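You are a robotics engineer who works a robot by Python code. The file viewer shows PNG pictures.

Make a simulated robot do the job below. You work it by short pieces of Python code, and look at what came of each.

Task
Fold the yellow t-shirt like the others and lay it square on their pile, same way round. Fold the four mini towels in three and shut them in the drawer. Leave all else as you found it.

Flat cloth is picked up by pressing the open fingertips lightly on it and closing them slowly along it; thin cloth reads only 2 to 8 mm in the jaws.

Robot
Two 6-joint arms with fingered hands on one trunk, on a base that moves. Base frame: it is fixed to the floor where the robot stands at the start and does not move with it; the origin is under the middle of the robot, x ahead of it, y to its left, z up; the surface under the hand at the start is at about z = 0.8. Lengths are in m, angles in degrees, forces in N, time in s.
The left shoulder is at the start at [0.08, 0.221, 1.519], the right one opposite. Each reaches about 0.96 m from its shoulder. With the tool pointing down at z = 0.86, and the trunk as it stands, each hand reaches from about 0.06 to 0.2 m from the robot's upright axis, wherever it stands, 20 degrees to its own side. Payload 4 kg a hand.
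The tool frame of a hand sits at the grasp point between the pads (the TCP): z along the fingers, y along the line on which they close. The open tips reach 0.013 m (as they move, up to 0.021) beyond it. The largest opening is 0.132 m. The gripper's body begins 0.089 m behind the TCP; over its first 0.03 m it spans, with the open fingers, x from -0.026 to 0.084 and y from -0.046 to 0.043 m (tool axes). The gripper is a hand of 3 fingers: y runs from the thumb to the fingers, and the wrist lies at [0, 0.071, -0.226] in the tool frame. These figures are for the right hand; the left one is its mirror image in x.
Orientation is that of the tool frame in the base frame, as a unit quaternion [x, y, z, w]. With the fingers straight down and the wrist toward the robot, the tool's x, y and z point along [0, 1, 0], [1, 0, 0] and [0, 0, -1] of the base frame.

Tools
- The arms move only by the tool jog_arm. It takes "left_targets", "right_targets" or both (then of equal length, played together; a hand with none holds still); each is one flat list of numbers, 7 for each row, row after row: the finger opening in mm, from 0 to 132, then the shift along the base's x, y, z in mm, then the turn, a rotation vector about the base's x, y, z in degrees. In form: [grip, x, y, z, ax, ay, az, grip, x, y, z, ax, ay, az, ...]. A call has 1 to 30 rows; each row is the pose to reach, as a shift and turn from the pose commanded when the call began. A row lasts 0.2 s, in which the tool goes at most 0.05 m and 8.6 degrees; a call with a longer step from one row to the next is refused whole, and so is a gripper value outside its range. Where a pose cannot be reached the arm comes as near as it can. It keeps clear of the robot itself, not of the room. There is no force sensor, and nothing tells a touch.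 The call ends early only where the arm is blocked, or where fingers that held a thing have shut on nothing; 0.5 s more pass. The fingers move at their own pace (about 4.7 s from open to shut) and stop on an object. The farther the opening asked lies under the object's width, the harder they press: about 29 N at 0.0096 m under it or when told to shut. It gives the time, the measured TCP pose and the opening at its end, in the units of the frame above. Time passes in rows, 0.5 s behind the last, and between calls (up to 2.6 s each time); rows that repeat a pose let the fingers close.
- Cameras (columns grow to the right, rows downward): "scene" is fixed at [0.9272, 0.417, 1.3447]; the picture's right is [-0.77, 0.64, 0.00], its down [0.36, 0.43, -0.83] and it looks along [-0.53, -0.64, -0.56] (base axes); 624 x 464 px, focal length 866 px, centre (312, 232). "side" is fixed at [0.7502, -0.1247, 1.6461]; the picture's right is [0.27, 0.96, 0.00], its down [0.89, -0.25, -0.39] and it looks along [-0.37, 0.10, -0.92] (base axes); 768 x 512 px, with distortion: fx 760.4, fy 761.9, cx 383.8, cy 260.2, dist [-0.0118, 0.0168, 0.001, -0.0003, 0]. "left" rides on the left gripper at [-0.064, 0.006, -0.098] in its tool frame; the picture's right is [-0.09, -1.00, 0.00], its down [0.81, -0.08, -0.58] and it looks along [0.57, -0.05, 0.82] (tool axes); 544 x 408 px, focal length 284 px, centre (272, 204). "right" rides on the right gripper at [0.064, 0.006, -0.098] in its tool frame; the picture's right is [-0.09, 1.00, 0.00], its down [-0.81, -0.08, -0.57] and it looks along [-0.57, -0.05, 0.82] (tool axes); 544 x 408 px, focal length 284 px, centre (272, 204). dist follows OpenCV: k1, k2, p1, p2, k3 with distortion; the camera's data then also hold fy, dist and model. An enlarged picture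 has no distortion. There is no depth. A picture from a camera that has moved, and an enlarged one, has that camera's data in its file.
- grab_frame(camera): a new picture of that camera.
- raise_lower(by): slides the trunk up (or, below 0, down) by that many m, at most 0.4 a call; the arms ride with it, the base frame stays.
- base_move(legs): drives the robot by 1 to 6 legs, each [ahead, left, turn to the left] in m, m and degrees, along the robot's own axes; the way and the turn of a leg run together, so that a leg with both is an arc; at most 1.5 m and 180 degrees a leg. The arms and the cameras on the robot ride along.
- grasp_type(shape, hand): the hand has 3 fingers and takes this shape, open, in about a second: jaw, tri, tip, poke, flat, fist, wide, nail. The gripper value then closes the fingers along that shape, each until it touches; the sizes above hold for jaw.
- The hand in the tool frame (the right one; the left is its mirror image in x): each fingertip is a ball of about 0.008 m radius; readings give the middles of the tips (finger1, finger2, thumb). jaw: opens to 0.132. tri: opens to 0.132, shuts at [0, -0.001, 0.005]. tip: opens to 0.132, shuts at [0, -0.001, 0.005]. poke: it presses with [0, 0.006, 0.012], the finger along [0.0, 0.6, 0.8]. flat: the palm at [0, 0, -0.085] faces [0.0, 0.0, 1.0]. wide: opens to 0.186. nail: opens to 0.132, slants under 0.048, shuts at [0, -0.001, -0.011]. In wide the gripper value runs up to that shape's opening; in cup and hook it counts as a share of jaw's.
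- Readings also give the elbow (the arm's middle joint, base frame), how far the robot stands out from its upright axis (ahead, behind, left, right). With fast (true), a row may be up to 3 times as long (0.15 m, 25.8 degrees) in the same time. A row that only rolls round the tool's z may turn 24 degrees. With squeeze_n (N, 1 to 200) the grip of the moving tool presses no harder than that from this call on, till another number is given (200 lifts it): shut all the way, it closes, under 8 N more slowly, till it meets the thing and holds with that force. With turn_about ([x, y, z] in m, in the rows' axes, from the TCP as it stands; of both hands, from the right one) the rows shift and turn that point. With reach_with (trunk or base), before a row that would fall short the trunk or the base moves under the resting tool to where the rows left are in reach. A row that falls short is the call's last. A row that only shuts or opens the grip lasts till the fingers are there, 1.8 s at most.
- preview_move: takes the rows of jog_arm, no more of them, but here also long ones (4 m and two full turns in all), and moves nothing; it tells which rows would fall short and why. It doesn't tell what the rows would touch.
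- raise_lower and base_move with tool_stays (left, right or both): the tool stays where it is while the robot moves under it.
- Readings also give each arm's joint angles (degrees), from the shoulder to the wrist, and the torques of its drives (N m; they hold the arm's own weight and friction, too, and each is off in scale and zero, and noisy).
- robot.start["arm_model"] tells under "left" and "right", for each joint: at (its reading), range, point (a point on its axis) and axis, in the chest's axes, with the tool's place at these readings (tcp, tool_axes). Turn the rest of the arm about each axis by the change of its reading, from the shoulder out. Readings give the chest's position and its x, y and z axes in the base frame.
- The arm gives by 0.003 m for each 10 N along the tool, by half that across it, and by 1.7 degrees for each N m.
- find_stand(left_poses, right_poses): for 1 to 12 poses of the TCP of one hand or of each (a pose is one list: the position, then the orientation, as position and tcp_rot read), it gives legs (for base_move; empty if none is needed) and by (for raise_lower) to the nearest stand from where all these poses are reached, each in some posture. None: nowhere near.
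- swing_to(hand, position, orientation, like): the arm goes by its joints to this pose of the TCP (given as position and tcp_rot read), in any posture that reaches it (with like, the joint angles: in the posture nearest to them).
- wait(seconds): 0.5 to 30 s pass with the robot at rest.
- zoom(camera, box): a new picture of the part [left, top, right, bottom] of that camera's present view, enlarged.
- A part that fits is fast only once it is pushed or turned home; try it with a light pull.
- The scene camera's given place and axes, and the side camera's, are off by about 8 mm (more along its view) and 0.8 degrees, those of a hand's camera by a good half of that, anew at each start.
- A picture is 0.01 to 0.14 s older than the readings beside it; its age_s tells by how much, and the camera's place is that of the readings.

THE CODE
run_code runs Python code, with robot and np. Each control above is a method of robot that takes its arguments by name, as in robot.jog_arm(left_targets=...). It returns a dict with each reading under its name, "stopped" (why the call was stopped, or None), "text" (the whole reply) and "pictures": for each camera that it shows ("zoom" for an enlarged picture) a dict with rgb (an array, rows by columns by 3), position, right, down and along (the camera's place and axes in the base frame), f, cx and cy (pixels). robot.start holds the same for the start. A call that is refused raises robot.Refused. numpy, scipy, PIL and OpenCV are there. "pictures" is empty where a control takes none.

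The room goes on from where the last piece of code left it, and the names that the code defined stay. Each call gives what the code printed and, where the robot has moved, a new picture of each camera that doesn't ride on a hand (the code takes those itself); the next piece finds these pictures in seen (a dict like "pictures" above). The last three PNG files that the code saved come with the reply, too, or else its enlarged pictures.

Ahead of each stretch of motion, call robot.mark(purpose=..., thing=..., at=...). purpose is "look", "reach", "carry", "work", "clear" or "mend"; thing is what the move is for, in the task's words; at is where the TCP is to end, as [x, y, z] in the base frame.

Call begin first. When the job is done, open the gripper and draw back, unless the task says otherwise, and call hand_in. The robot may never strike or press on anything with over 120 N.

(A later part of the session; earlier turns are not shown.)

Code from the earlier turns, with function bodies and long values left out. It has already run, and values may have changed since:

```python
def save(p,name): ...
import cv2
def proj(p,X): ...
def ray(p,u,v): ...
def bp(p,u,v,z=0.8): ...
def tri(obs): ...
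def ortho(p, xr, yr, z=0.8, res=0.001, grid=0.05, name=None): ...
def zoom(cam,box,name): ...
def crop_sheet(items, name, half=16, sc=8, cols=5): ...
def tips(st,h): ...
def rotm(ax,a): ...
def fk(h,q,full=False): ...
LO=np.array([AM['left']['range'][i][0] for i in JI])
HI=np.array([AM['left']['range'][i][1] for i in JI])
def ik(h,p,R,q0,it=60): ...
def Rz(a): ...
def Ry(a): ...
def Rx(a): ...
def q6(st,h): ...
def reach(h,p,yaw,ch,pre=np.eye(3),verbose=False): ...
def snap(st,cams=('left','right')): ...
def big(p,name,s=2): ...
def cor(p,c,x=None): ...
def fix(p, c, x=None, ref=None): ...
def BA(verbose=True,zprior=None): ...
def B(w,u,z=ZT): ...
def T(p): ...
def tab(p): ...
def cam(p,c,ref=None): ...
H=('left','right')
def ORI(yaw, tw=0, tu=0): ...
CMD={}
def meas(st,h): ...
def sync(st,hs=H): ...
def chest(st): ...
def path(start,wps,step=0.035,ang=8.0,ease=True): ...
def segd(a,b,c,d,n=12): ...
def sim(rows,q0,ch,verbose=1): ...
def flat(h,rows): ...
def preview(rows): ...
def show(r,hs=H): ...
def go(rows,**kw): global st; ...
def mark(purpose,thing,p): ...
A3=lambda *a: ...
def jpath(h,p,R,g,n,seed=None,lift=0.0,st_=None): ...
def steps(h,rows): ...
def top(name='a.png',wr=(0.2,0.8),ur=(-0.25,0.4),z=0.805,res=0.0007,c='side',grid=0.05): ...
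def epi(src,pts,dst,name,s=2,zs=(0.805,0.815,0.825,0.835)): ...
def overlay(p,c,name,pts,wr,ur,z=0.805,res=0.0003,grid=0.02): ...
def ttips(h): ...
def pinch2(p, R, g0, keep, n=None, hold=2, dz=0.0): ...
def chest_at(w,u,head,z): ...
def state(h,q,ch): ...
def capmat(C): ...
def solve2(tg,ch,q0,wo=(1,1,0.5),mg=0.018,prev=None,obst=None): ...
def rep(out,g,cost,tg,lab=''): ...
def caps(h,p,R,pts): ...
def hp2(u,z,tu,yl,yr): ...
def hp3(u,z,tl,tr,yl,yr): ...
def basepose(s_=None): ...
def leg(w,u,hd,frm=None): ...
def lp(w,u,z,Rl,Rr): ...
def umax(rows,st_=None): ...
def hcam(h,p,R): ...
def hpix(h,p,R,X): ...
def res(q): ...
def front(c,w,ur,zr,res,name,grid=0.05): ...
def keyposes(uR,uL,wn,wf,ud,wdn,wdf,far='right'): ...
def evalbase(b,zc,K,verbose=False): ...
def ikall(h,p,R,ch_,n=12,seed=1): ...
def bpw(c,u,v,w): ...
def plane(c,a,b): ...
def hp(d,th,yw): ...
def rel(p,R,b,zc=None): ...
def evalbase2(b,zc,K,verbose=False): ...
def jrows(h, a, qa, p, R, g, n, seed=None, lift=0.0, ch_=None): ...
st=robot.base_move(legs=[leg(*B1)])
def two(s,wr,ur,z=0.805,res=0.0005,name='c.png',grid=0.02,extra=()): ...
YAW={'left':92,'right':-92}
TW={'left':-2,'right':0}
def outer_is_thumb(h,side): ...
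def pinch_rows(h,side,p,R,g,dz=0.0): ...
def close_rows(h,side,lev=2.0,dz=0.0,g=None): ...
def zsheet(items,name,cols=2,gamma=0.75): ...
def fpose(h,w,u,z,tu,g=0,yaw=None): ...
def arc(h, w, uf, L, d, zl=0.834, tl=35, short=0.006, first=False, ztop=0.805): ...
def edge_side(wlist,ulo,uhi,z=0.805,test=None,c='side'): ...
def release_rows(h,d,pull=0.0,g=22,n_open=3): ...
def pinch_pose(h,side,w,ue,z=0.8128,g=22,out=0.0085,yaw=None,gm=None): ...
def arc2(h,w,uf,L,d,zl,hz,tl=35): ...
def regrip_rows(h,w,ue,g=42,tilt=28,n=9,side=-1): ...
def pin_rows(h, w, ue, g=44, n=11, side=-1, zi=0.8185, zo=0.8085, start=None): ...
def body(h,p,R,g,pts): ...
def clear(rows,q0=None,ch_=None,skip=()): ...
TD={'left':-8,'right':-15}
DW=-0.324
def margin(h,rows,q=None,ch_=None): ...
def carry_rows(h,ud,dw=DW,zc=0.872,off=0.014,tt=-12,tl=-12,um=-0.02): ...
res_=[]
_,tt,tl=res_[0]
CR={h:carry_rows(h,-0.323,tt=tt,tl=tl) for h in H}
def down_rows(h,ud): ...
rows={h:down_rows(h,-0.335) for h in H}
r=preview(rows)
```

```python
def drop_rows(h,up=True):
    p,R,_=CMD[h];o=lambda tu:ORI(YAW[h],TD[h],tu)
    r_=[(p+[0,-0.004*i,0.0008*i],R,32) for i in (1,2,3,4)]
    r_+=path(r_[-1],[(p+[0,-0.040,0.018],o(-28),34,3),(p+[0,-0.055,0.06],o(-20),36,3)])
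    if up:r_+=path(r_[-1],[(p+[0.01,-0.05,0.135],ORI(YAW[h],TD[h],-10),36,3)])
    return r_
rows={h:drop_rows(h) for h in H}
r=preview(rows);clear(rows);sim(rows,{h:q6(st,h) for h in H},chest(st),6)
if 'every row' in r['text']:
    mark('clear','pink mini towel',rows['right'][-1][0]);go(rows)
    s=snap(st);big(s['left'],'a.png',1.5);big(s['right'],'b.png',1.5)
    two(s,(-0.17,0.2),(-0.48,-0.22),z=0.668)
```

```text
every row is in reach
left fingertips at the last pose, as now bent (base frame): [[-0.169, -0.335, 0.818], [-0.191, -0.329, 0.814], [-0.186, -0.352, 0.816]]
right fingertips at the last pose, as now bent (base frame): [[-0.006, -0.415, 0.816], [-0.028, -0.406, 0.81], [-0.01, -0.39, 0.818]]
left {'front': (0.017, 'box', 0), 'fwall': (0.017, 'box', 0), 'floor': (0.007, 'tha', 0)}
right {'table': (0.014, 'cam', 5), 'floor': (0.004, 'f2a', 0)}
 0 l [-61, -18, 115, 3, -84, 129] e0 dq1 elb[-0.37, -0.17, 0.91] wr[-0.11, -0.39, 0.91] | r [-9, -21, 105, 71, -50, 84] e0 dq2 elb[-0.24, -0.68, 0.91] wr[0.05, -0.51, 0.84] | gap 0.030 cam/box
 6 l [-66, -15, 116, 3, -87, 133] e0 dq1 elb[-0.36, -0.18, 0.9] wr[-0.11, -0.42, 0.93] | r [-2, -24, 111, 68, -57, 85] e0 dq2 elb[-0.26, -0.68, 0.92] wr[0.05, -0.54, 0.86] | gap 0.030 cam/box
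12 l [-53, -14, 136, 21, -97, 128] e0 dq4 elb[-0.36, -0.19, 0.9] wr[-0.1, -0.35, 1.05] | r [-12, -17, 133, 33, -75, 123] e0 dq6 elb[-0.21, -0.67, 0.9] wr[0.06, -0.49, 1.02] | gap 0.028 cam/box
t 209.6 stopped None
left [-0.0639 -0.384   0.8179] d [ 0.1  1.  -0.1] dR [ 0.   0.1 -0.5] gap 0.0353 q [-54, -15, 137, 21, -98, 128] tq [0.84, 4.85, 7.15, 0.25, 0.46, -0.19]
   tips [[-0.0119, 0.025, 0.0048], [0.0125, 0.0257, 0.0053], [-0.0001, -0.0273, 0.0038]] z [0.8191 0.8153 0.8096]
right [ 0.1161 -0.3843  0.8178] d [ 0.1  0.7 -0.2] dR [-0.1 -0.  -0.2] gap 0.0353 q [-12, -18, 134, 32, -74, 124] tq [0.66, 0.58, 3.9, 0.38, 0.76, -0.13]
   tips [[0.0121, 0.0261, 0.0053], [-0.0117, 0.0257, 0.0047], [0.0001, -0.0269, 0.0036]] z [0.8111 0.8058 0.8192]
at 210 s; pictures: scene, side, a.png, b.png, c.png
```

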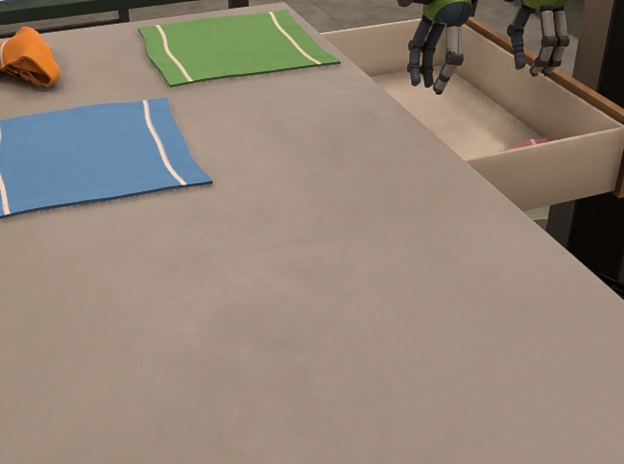

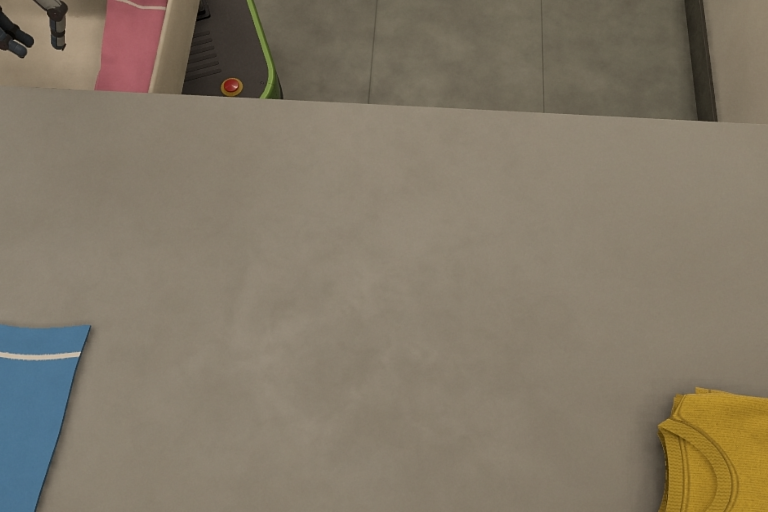

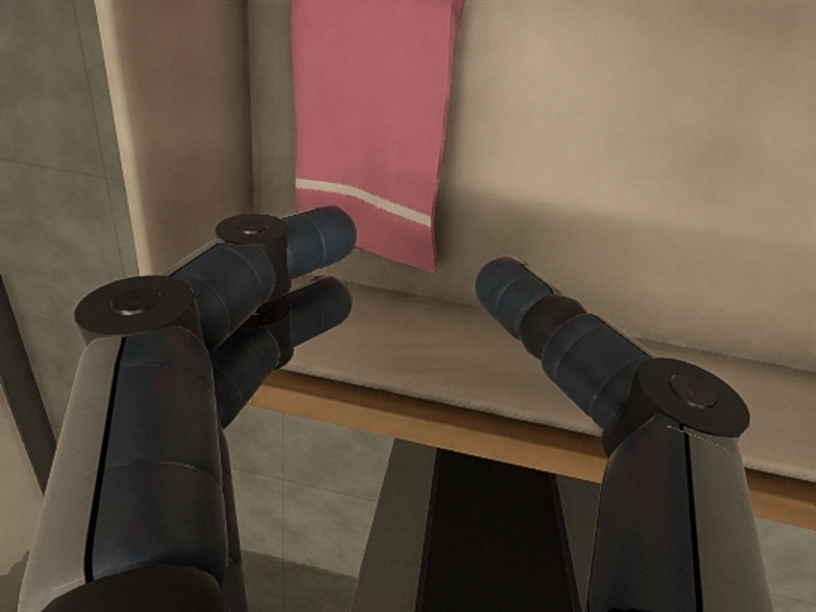

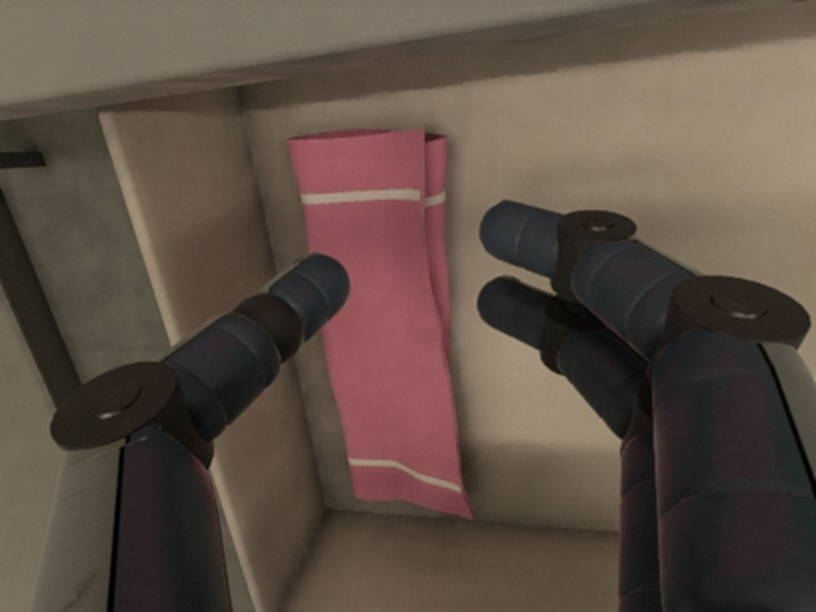

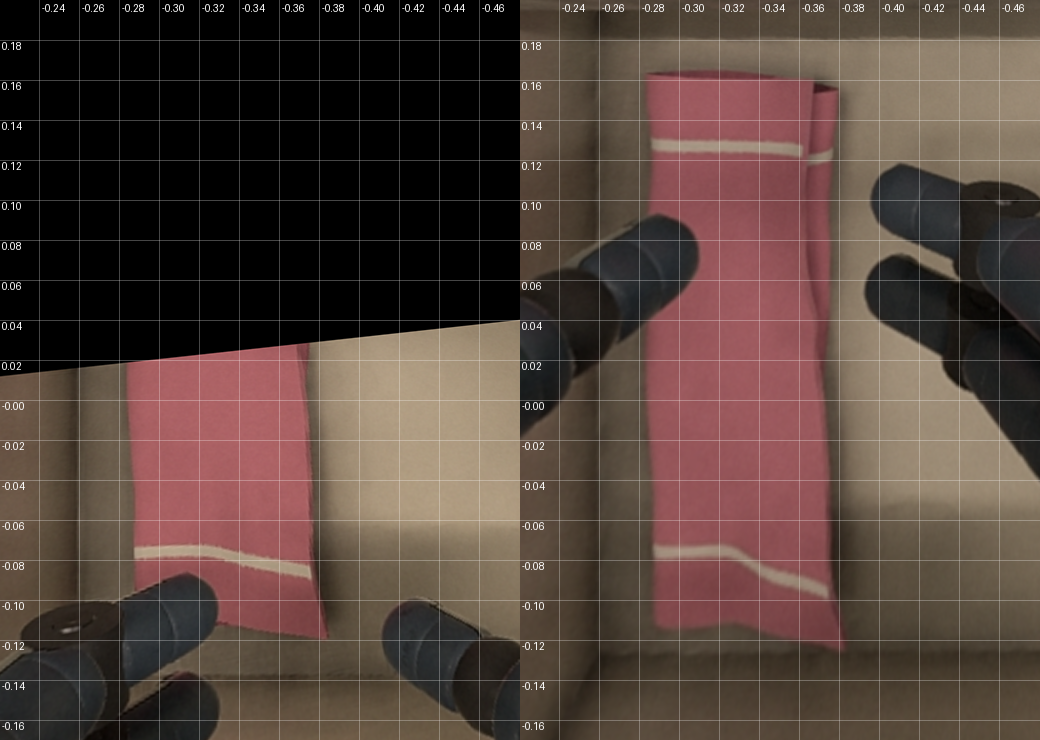

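```python
ps=robot.grab_frame(camera='scene')['pictures']['scene'];sc=cam(ps,'scene')
ortho(sc,(0.15,0.87),(-0.88,-0.18),z=0.805,res=0.0008,grid=0.05,name='a.png')
def press_pose(h,w,u,g,yaw,tw,zc=0.811):
    m=1 if h=='right' else -1;y=g/2000+0.008
    P_=np.array([[0.012*m,y,0.005],[-0.012*m,y,0.005],[0,-y-0.001,0.0038]])
    f=lambda tu:(lambda Z:min(Z[0],Z[1])-Z[2])((P_@ORI(yaw,tw,tu).T)[:,2])
    from scipy.optimize import brentq
    tu=brentq(f,-20,20);R=ORI(yaw,tw,tu);Z=P_@R.T
    return A3(w,u,zc-Z[2,2]),R,g
for tw in (-15,-22,-30):
    a=press_pose('right',0.545,-0.372,100,-92,tw);b=press_pose('right',0.25,-0.372,100,-90,tw)
    print(tw,a[0],margin('right',[a],q=np.array([-10,60,30,20,-60,120.])),margin('right',[b]))
    sim({'right':[a,b]},{'right':np.array([-10,60,30,20,-60,120.])},chest(st))
```

```text
-15 [ 0.545     -0.372      0.8168247] 32.2 28.1
 0 r [4, 54, 34, 34, -65, 96] e0 dq24 elb[0.16, -0.53, 1.09] wr[0.48, -0.43, 1.04] | 
 1 r [-8, 6, 113, 26, -87, 120] e0 dq78 elb[-0.08, -0.59, 0.91] wr[0.19, -0.43, 1.04] | 
-22 [ 0.545      -0.372       0.81735279] 45.1 31.5
 0 r [3, 47, 47, 31, -64, 96] e0 dq24 elb[0.13, -0.54, 1.04] wr[0.46, -0.43, 1.03] | 
 1 r [-10, 2, 116, 21, -81, 118] e0 dq68 elb[-0.11, -0.6, 0.9] wr[0.16, -0.43, 1.03] | 
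-30 [ 0.545      -0.372       0.81783778] 54.2 29.2
 0 r [2, 40, 56, 28, -60, 94] e0 dq26 elb[0.1, -0.54, 1.01] wr[0.43, -0.42, 1.02] | 
 1 r [-13, -2, 118, 16, -74, 115] e0 dq62 elb[-0.13, -0.61, 0.9] wr[0.14, -0.43, 1.02] |
at 210 s; pictures: a.png
```

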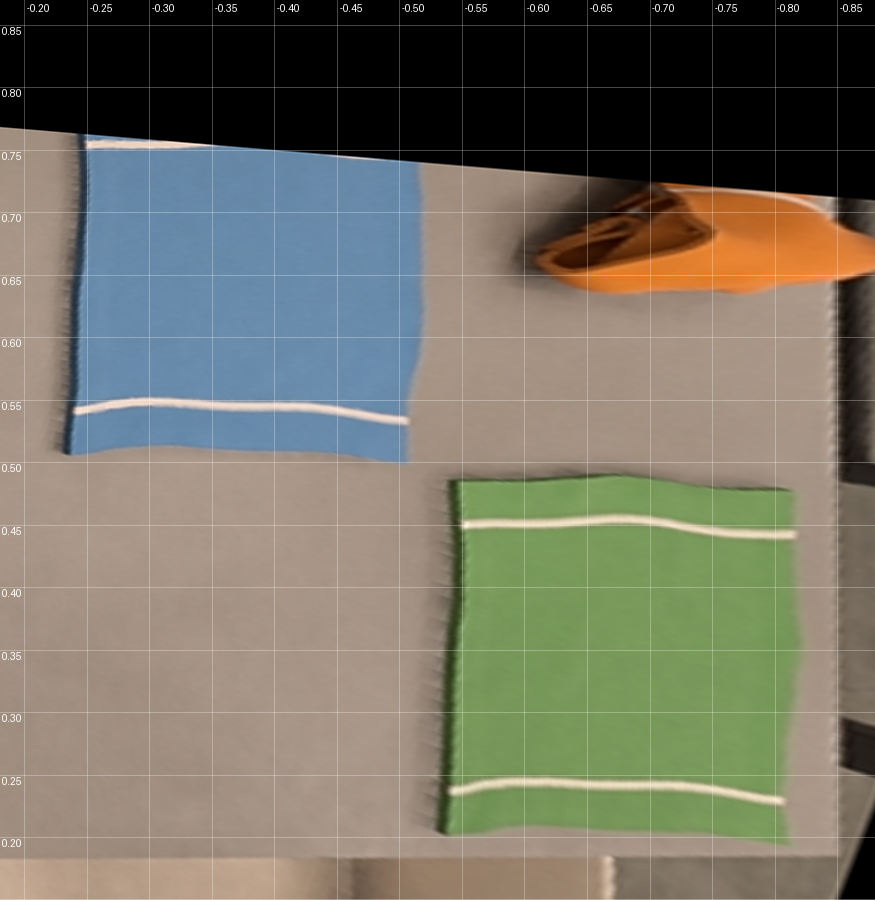

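```python
a=press_pose('right',0.543,-0.372,100,-92,-15);b=press_pose('right',0.243,-0.370,100,-90,-15)
r1=path(CMD['right'],[(A3(0.16,-0.382,0.855),ORI(-92,-15,-7),56,3),(A3(0.46,-0.373,0.862),a[1],100,8),(a[0]+[-0.004,0,0.012],a[1],100,4),(a[0],a[1],100,2)])
n=13;r2=[]
for i in range(1,n+1):
    t=i/n;s_=0.4*t+0.6*t*t*(3-2*t);r2.append((a[0]+(b[0]-a[0])*s_,Rz(2*s_)@a[1],100))
rows={'right':r1+r2};print(steps('right',r1+r2))
r=preview(rows);clear({'right':r1[:-3]});sim({'right':r1+r2,'left':[CMD['left']]},{h:q6(st,h) for h in H},chest(st),6)
if 'every row' in r['text']:
    mark('reach','blue mini towel',a[0]);go({'right':r1})
    mark('carry','blue mini towel',b[0]);go({'right':r2})
    ps=robot.grab_frame(camera='scene')['pictures']['scene'];ortho(cam(ps,'scene'),(0.15,0.6),(-0.6,-0.18),z=0.805,res=0.0005,grid=0.05,name='a.png')
```

```text
(np.float64(0.045), np.float64(1.2))
every row is in reach
right fingertips at the last pose, as now bent (base frame): [[0.114, -0.457, 0.816], [0.092, -0.449, 0.81], [0.12, -0.403, 0.812]]
right {'table': (0.023, 'tha', 13)}
 0 r [-11, -14, 134, 32, -79, 125] e0 dq4 elb[-0.2, -0.66, 0.9] wr[0.07, -0.49, 1.04] | l [-53, -14, 136, 21, -97, 128] e0 dq1 elb[-0.36, -0.19, 0.9] wr[-0.1, -0.35, 1.05] | gap 0.041 cam/box
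 6 r [-2, 14, 109, 32, -90, 120] e0 dq8 elb[-0.04, -0.58, 0.92] wr[0.24, -0.46, 1.07] | l [-53, -14, 136, 21, -97, 128] e0 dq0 elb[-0.36, -0.19, 0.9] wr[-0.1, -0.35, 1.05] | gap 0.078 palm/upper
12 r [3, 45, 57, 31, -76, 104] e0 dq9 elb[0.12, -0.54, 1.04] wr[0.45, -0.43, 1.07] | l [-53, -14, 136, 21, -97, 128] e0 dq0 elb[-0.36, -0.19, 0.9] wr[-0.1, -0.35, 1.05] | gap 0.145 wrist/upper
18 r [3, 45, 51, 32, -72, 101] e0 dq8 elb[0.13, -0.54, 1.04] wr[0.45, -0.43, 1.04] | l [-53, -14, 136, 21, -97, 128] e0 dq0 elb[-0.36, -0.19, 0.9] wr[-0.1, -0.35, 1.05] | gap 0.146 wrist/upper
24 r [-3, 19, 95, 28, -85, 114] e0 dq6 elb[-0.01, -0.57, 0.93] wr[0.29, -0.43, 1.04] | l [-53, -14, 136, 21, -97, 128] e0 dq0 elb[-0.36, -0.19, 0.9] wr[-0.1, -0.35, 1.05] | gap 0.074 palm/upper
29 r [-9, 5, 114, 25, -87, 121] e0 dq2 elb[-0.09, -0.59, 0.9] wr[0.18, -0.43, 1.04] | l [-53, -14, 136, 21, -97, 128] e0 dq0 elb[-0.36, -0.19, 0.9] wr[-0.1, -0.35, 1.05] | gap 0.070 palm/fore
t 213.5 stopped None
right [ 0.5433 -0.371   0.8184] d [0.3 1.  1.6] dR [-0.1 -0.2  0.2] gap 0.1004 q [4, 51, 40, 34, -68, 98] tq [0.7, 17.26, 2.85, 0.17, 0.38, -0.12]
   tips [[0.0118, 0.0574, 0.0054], [-0.0118, 0.058, 0.0044], [-0.0005, -0.0587, 0.0039]] z [0.8185 0.8133 0.8122]
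t 216.6 stopped None
right [ 0.2445 -0.3687  0.8185] d [1.5 1.3 1.7] dR [ 0.  -0.1 -0.3] gap 0.0986 q [-9, 5, 115, 25, -87, 122] tq [0.23, 5.26, 2.75, 0.02, -0.33, 0.05]
   tips [[0.0122, 0.0562, 0.0055], [-0.012, 0.0561, 0.005], [0.0001, -0.0583, 0.0045]] z [0.8184 0.8126 0.8121]
at 217 s; pictures: scene, side, a.png
```

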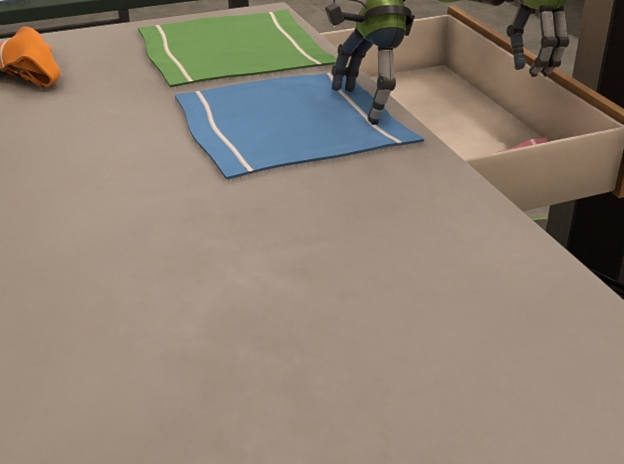

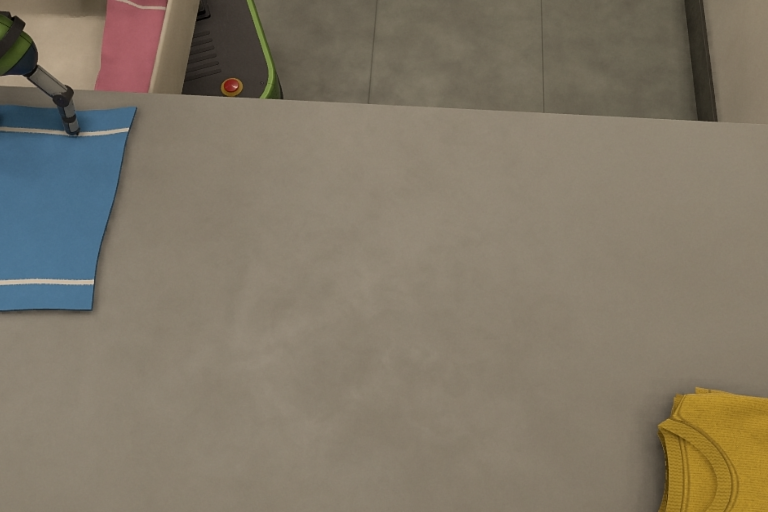

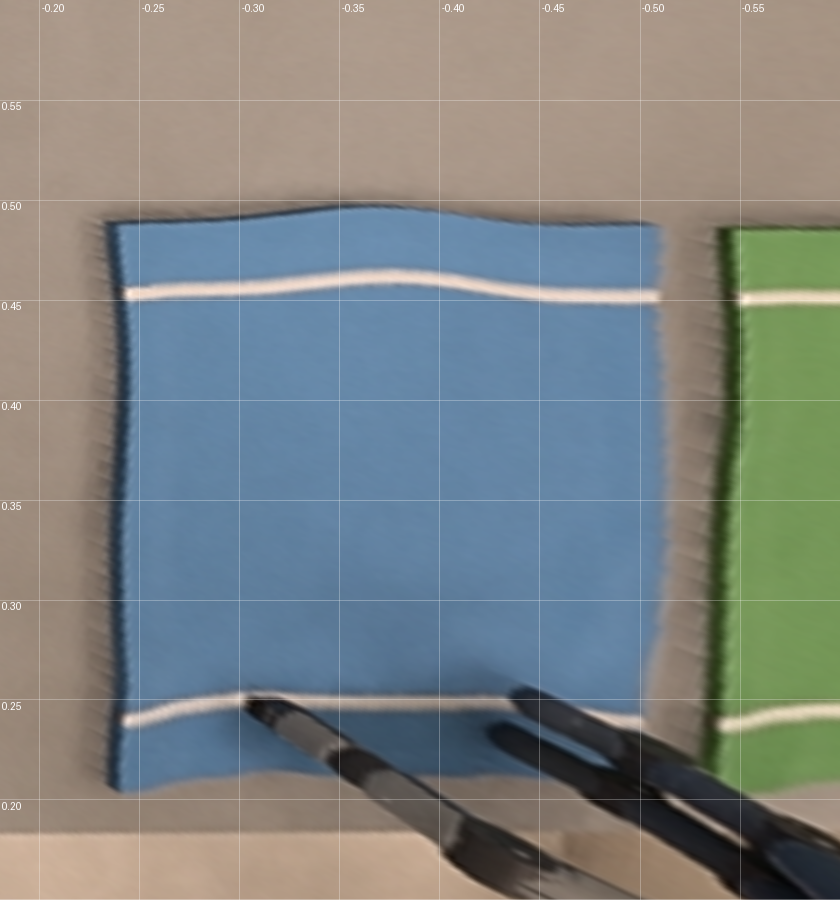

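```python
HUE={'pink':(335,360),'blue':(190,230),'green':(80,130),'orange':(15,38)}
def edge_cam(c_,w,side,ue,col,z=0.805,span=0.03):
    us=ue+side*np.arange(span,-span,-0.0003);out=[]
    for ww in np.atleast_1d(w):
        uv=np.nan_to_num(proj(c_,np.stack([np.full_like(us,ww),us,np.full_like(us,z)],-1)),nan=-10).astype(np.float32)
        px=cv2.remap(c_['rgb'],uv[None,:,0]-0.5,uv[None,:,1]-0.5,cv2.INTER_LINEAR)
        hsv=cv2.cvtColor(px.astype(np.float32)/255,cv2.COLOR_RGB2HSV)[0];lo,hi=HUE[col]
        m=(hsv[:,0]>lo)&(hsv[:,0]<hi)&(hsv[:,1]>(0.5 if col=='orange' else 0.22))&(hsv[:,2]>0.2)
        m=np.convolve(m,np.ones(10),'valid')>=10
        out.append(round(float(us[np.argmax(m)]),4) if m.any() else None)
    return out
def GOf(side): return {h:(32 if outer_is_thumb(h,side) else 27) for h in H}
Wp={'left':0.257,'right':0.437};GO=GOf(-1)
HV={'left':pinch_pose('left',-1,Wp['left'],-0.504,g=GO['left']),'right':pinch_pose('right',-1,Wp['right'],-0.510,g=GO['right'])}
hv={h:(HV[h][0]+[0,0,0.032],HV[h][1],GO[h]) for h in H}
p,R,_=CMD['right']
rr=path(CMD['right'],[(p+[0,0,0.022],R,100,2),(A3(0.37,-0.45,0.862),ORI(-92,-5,-2),55,8),(hv['right'][0],hv['right'][1],GO['right'],6)])
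rl=path(CMD['left'],[(A3(-0.02,-0.39,0.835),ORI(92,-8,-8),35,4),(A3(0.16,-0.445,0.858),ORI(92,-7,-5),35,7),(hv['left'][0],hv['left'][1],GO['left'],5)])
rows={'left':rl,'right':rr};print([steps(h,rows[h]) for h in H])
r=preview(rows);clear(rows);sim(rows,{h:q6(st,h) for h in H},chest(st),3)
if 'every row' in r['text']:
    mark('reach','blue mini towel',rr[-1][0]);go(rows)
    s=snap(st);two(s,(0.17,0.53),(-0.60,-0.38))
    for h in H:print(edge_cam(cam(s[h],h),Wp[h]+np.array([-0.012,0,0.012,0.025]),-1,-0.505,'blue'))
```

```text
[(np.float64(0.031), np.float64(1.0)), (np.float64(0.025), np.float64(1.4))]
every row is in reach
left fingertips at the last pose, as now bent (base frame): [[0.106, -0.523, 0.842], [0.083, -0.515, 0.841], [0.079, -0.569, 0.839]]
right fingertips at the last pose, as now bent (base frame): [[0.246, -0.663, 0.837], [0.223, -0.657, 0.837], [0.273, -0.559, 0.841]]
left {'table': (0.03, 'tha', 15)}
right {'table': (0.015, 'tha', 0)}
 0 l [-52, -13, 136, 22, -98, 128] e0 dq2 elb[-0.36, -0.19, 0.9] wr[-0.09, -0.35, 1.05] | r [-9, 6, 115, 25, -89, 122] e0 dq2 elb[-0.09, -0.59, 0.91] wr[0.18, -0.43, 1.05] | gap 0.067 palm/fore
 3 l [-48, -7, 133, 25, -101, 126] e0 dq2 elb[-0.32, -0.22, 0.9] wr[-0.05, -0.35, 1.07] | r [-6, 9, 114, 29, -93, 123] e0 dq2 elb[-0.06, -0.59, 0.91] wr[0.21, -0.45, 1.07] | gap 0.059 palm/fore
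 6 l [-45, 4, 123, 28, -103, 125] e0 dq4 elb[-0.26, -0.25, 0.9] wr[0.02, -0.36, 1.08] | r [3, 17, 106, 35, -97, 119] e0 dq4 elb[-0.01, -0.58, 0.93] wr[0.28, -0.49, 1.08] | gap 0.051 palm/fore
 9 l [-43, 17, 107, 29, -101, 123] e0 dq6 elb[-0.18, -0.27, 0.93] wr[0.1, -0.39, 1.09] | r [10, 25, 94, 40, -100, 116] e0 dq4 elb[0.04, -0.59, 0.95] wr[0.35, -0.53, 1.08] | gap 0.038 palm/fore
12 l [-43, 28, 90, 30, -97, 121] e0 dq6 elb[-0.12, -0.3, 0.96] wr[0.18, -0.41, 1.09] | r [14, 31, 84, 42, -100, 112] e0 dq4 elb[0.07, -0.6, 0.97] wr[0.39, -0.55, 1.08] | gap 0.028 palm/fore
15 l [-43, 39, 69, 31, -91, 118] e0 dq7 elb[-0.07, -0.32, 1.01] wr[0.25, -0.44, 1.08] | r [16, 36, 72, 42, -99, 108] e0 dq4 elb[0.1, -0.61, 1.0] wr[0.43, -0.58, 1.07] | gap 0.029 palm/fore
t 221.5 stopped None
left [ 0.2577 -0.4871  0.8449] d [0.9 0.3 0.1] dR [-0.2 -0.1 -0.4] gap 0.032 q [-43, 38, 72, 31, -91, 118] tq [0.46, 20.66, 7.86, 0.41, 0.31, -0.06]
   tips [[-0.012, 0.0243, 0.0051], [0.0116, 0.0243, 0.0045], [-0.0001, -0.025, 0.0039]] z [0.8423 0.842  0.839 ]
right [ 0.4368 -0.4965  0.8443] d [-0.2  0.3 -0.5] dR [-0.4  0.   0.1] gap 0.0277 q [16, 35, 75, 42, -100, 109] tq [0.35, 15.94, 3.98, 0.48, 0.17, -0.03]
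   tips [[0.0118, 0.0221, 0.0052], [-0.0119, 0.0221, 0.0057], [-0.0003, -0.0238, 0.0034]] z [0.8385 0.838  0.8416]
[-0.5023, -0.5029, -0.5035, -0.505]
[-0.5095, -0.5086, None, -0.5086]
at 221 s; pictures: scene, side, c.png
```

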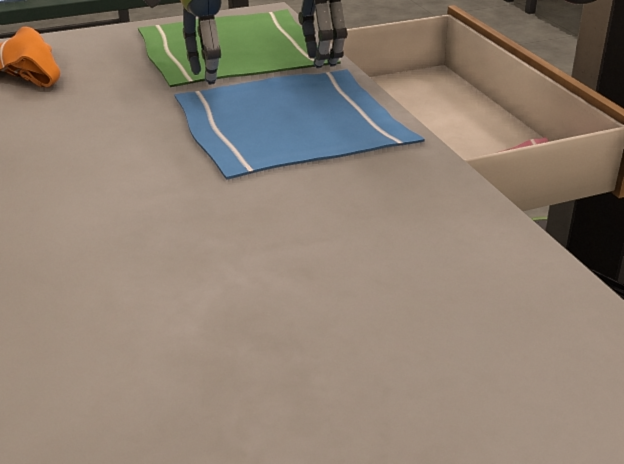

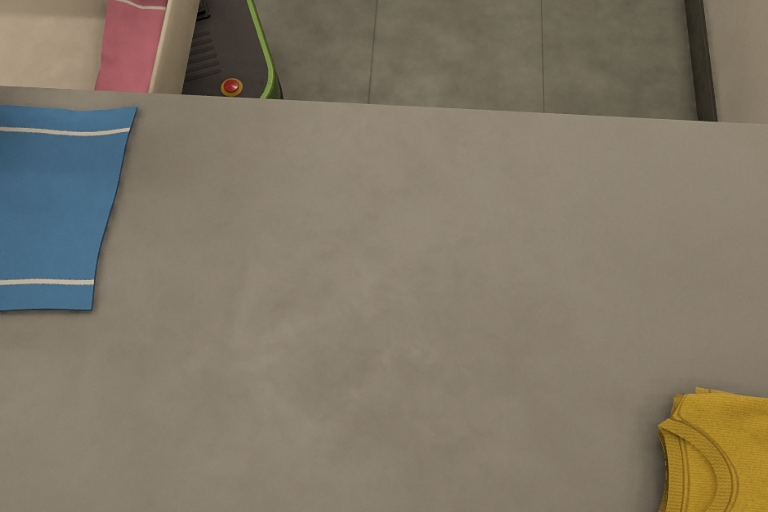

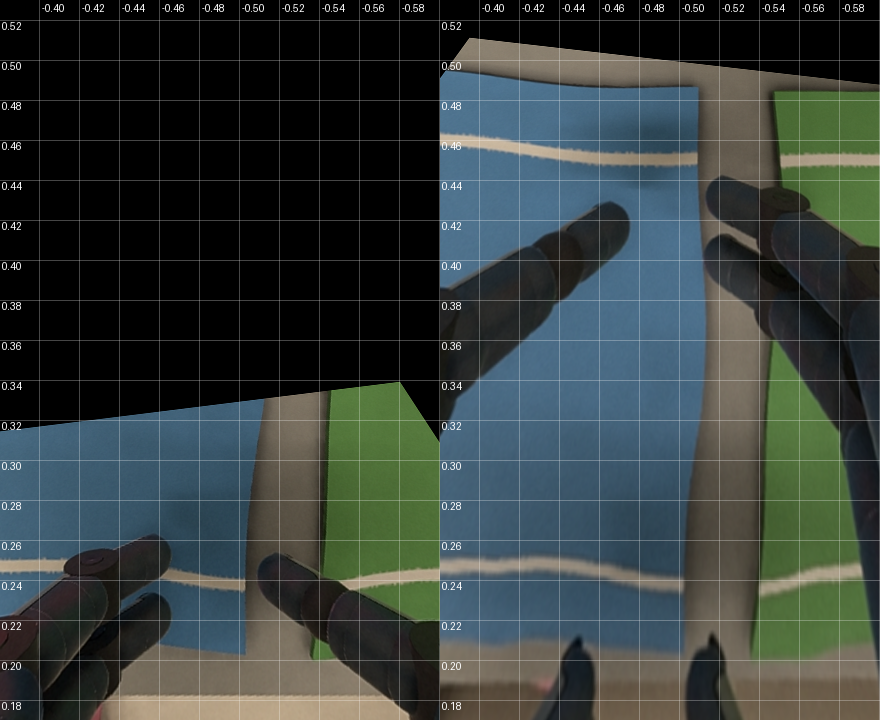

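```python
def sep(h): t=np.array(st[h+'_fingertips']);return round(t[:2,1].mean()-t[2,1],4)
def do_pinch(side,E,GO):
    sync(st)
    PP={h:pinch_pose(h,side,*E[h],g=GO[h],gm=st[h+'_finger_gap']*1000) for h in H}
    rows={h:path(CMD[h],[(PP[h][0]+[0,0,0.010],PP[h][1],GO[h],2),(PP[h][0],PP[h][1],GO[h],3)]) for h in H}
    for h in H: rows[h]+=[rows[h][-1]]+pinch2(PP[h][0],PP[h][1],GO[h],+1 if outer_is_thumb(h,side) else -1,n=8)
    assert 'every row' in robot.preview_move(**{h+'_targets':flat(h,rows[h]) for h in rows})['text']
    go(rows);print('sep',[sep(h) for h in H]);return all(sep(h)>0.014 for h in H)
def fold_rows(side,uf,zl,hz):
    return {h:arc2(h,CMD[h][0][0],uf[h],0.070 if outer_is_thumb(h,side) else 0.073,-side,zl,hz-(0.002 if outer_is_thumb(h,side) else 0)) for h in H}
mark('work','blue mini towel',A3(0.437,-0.475,0.813))
ok=do_pinch(-1,{'left':(0.257,-0.503),'right':(0.437,-0.509)},GO)
if ok:
    rows=fold_rows(-1,{'left':-0.415,'right':-0.418},0.835,0.058)
    r=preview(rows)
    if 'every row' in r['text']:
        mark('work','blue mini towel',rows['right'][-1][0]);go(rows)
s=snap(st);big(s['left'],'a.png',1.5);big(s['right'],'b.png',1.5);two(s,(0.17,0.53),(-0.48,-0.22),z=0.812)
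```

```text
t 224.9 stopped None
left [ 0.2572 -0.4705  0.8149] d [ 0.9 -1.1  2.1] dR [-0.2 -0.2  0.1] gap 0.0094 q [-41, 36, 70, 32, -89, 115] tq [0.63, 16.63, 5.79, 0.24, -0.44, 0.09]
   tips [[-0.0122, 0.0085, 0.0023], [0.0115, 0.006, 0.0026], [-0.0006, -0.0057, -0.0018]] z [0.8138 0.8123 0.8162]
right [ 0.4371 -0.4786  0.8132] d [-0.5 -0.5  0.4] dR [0.1 0.1 0.2] gap 0.0119 q [14, 35, 70, 42, -95, 106] tq [0.39, 15.74, 3.46, 0.41, 0.77, -0.2]
   tips [[0.0125, 0.0092, 0.0024], [-0.0121, 0.0073, 0.0027], [0.0, -0.0086, 0.0002]] z [0.8104 0.8103 0.8133]
sep [np.float64(0.013), np.float64(0.0168)]
at 225 s; pictures: scene, side, a.png, b.png, c.png
```

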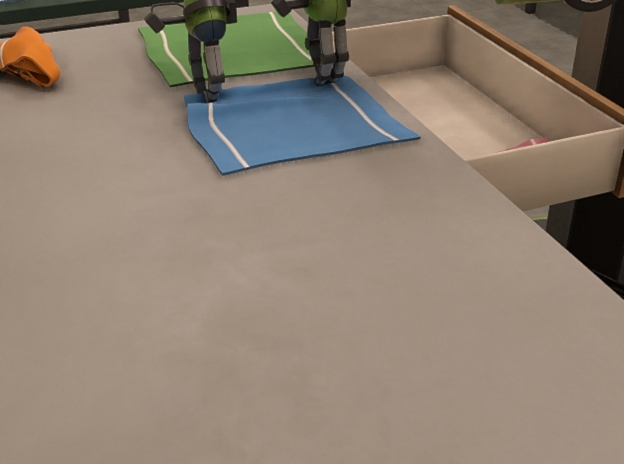

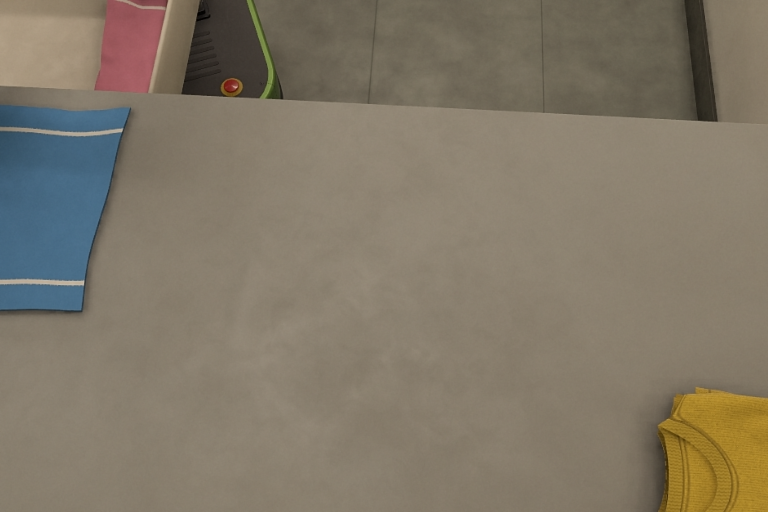

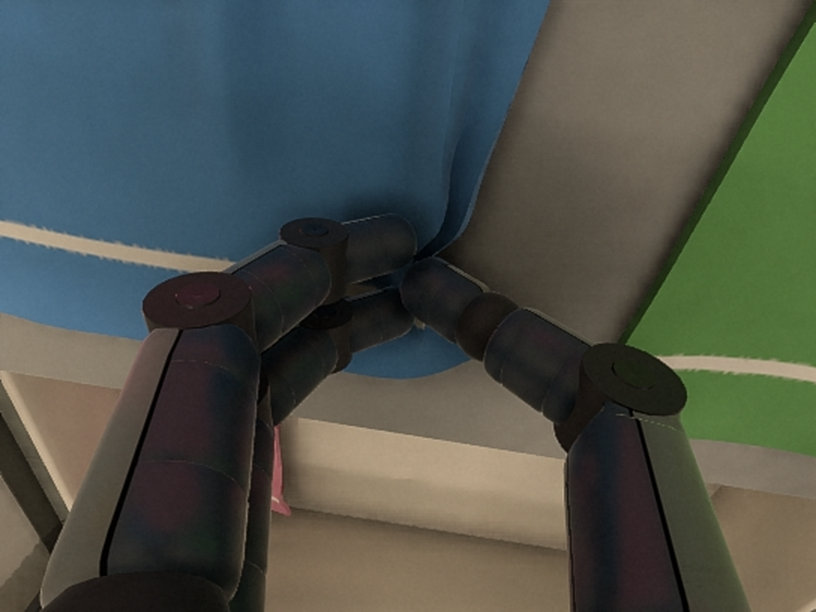

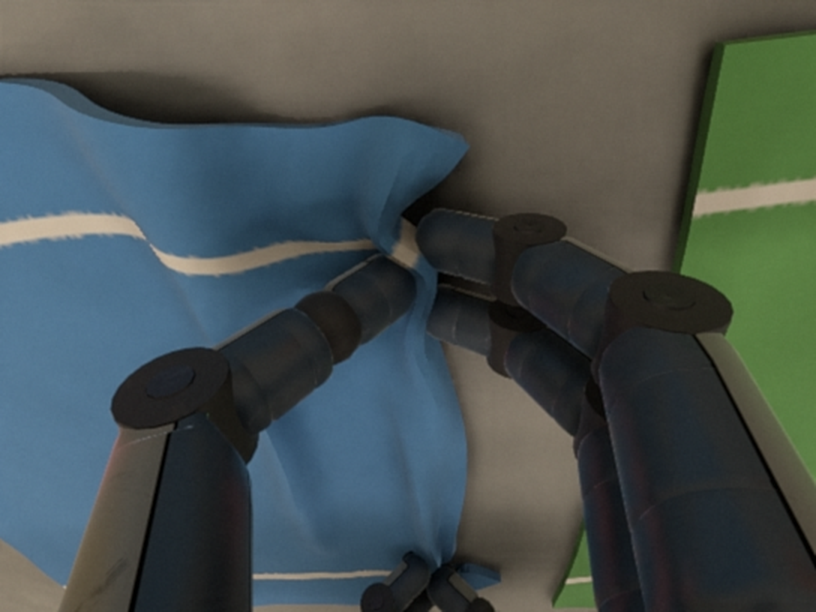

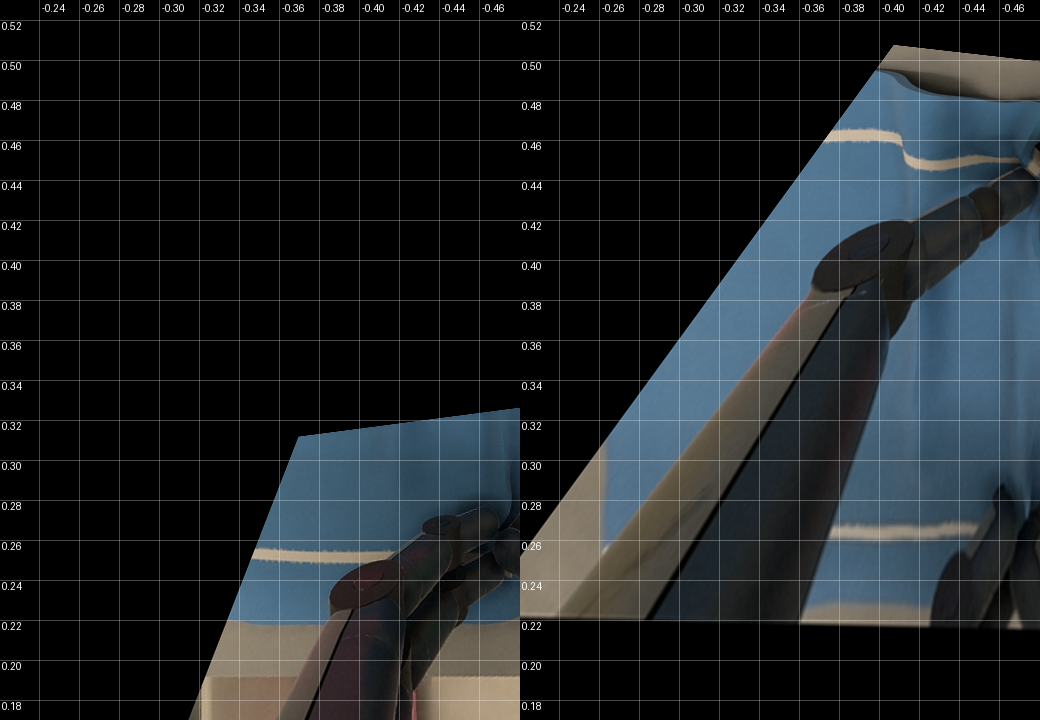

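```python
print(edge_side([0.21,0.257,0.35,0.437,0.47],-0.3,-0.2))
rows=fold_rows(-1,{'left':-0.422,'right':-0.427},0.835,0.058)
r=preview(rows)
if 'every row' in r['text']:
    mark('work','blue mini towel',rows['right'][-1][0]);go(rows);print([sep(h) for h in H])
s=snap(st);big(s['left'],'a.png',1.5);big(s['right'],'b.png',1.5);two(s,(0.17,0.53),(-0.48,-0.22),z=0.812)
```

```text
[np.float64(-0.2462), np.float64(-0.2498), np.float64(-0.2504), np.float64(-0.2546), np.float64(-0.2513)]
every row is in reach
left fingertips at the last pose, as now bent (base frame): [[0.138, -0.426, 0.827], [0.114, -0.422, 0.829], [0.123, -0.432, 0.839]]
right fingertips at the last pose, as now bent (base frame): [[0.303, -0.503, 0.838], [0.281, -0.494, 0.837], [0.298, -0.484, 0.831]]
t 228.0 stopped None
left [ 0.2565 -0.3643  0.8353] d [0.3 1.7 0.3] dR [-0.2  0.2  0.2] gap 0.0032 q [-17, 29, 71, 76, -94, 98] tq [0.42, 18.16, 7.91, 1.07, -0.26, 0.03]
   tips [[-0.0122, 0.0029, 0.0021], [0.0119, 0.0038, 0.0019], [0.0004, -0.0006, -0.0012]] z [0.832  0.8315 0.8366]
right [ 0.4381 -0.3675  0.8351] d [0.5 1.5 0.1] dR [ 0.   0.2 -0.2] gap 0.0108 q [-8, 54, 39, 4, -89, 122] tq [0.66, 20.05, 4.21, -0.13, 0.48, -0.21]
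   tips [[0.0119, 0.0087, 0.0037], [-0.0125, 0.0095, 0.0038], [0.0006, -0.0064, -0.0002]] z [0.8372 0.8372 0.8316]
[np.float64(0.0039), np.float64(0.0155)]
at 228 s; pictures: scene, side, a.png, b.png, c.png
```

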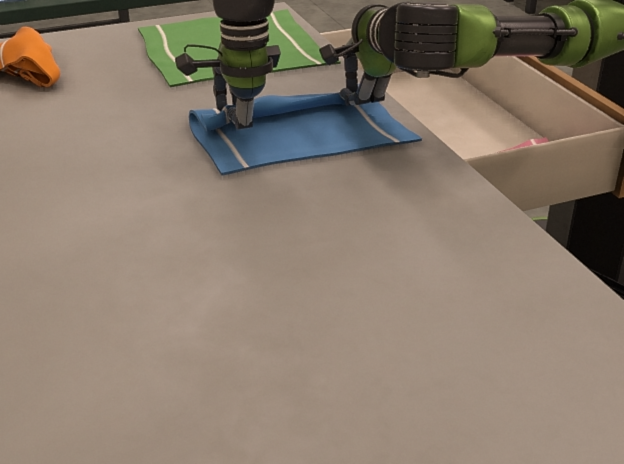

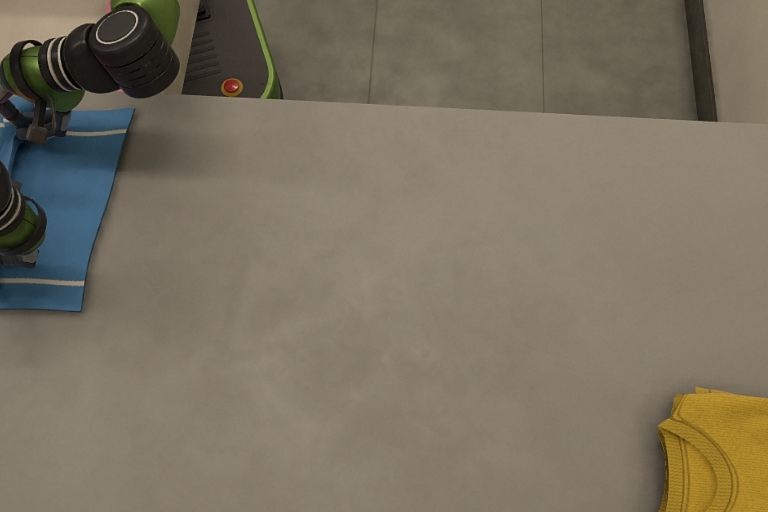

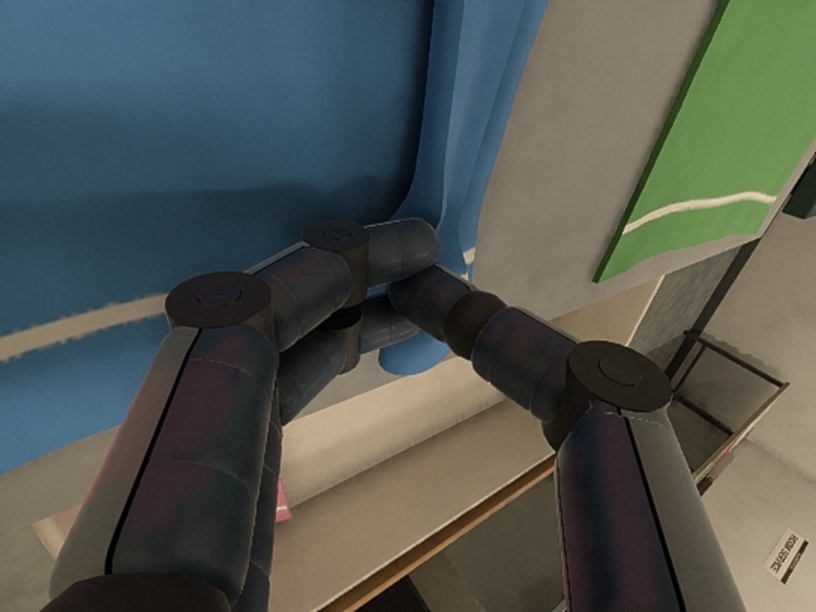

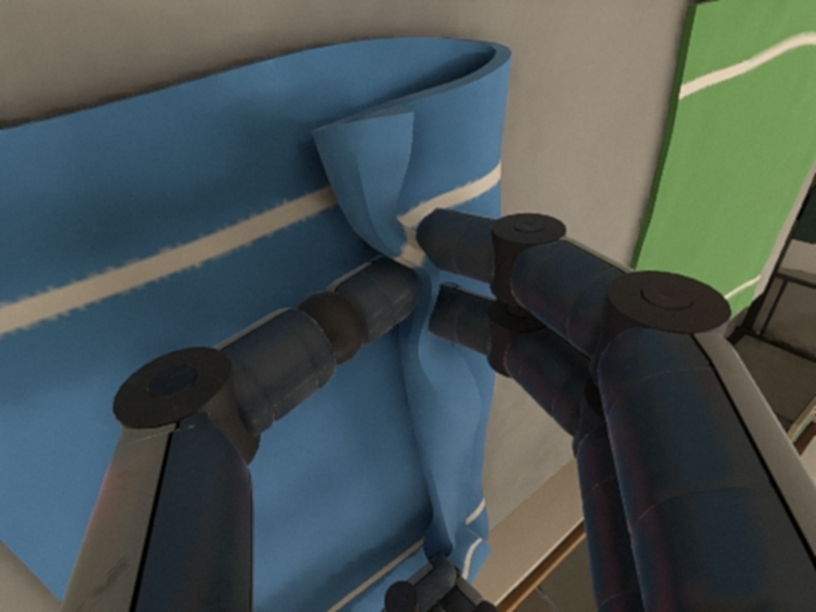

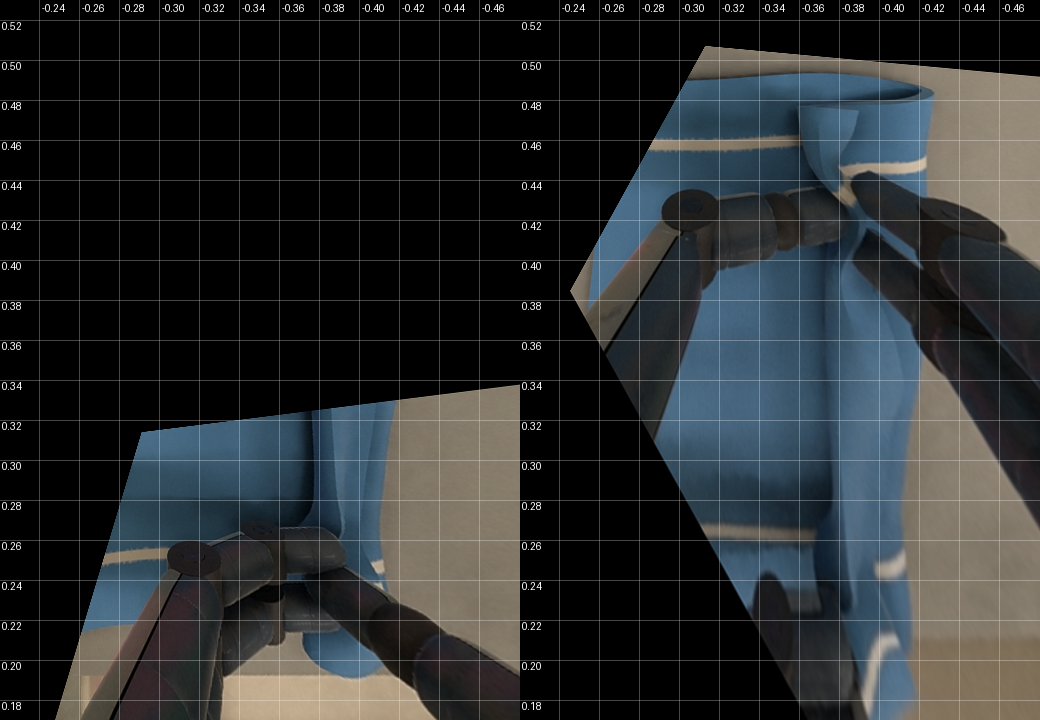

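```python
print(edge_side([0.21,0.257,0.35,0.437,0.47],-0.3,-0.2))
zsheet([('left',[220,20,420,170]),('right',[230,300,374,408]),('scene',[290,70,410,160]),('left',[220,150,360,255]),('scene',[175,70,295,160]),('side',[0,90,100,190])],'a.png',gamma=0.6)
```

```text
[np.float64(-0.2408), np.float64(-0.2447), np.float64(-0.248), np.float64(-0.2543), np.float64(-0.2513)]
at 228 s; pictures: a.png
```

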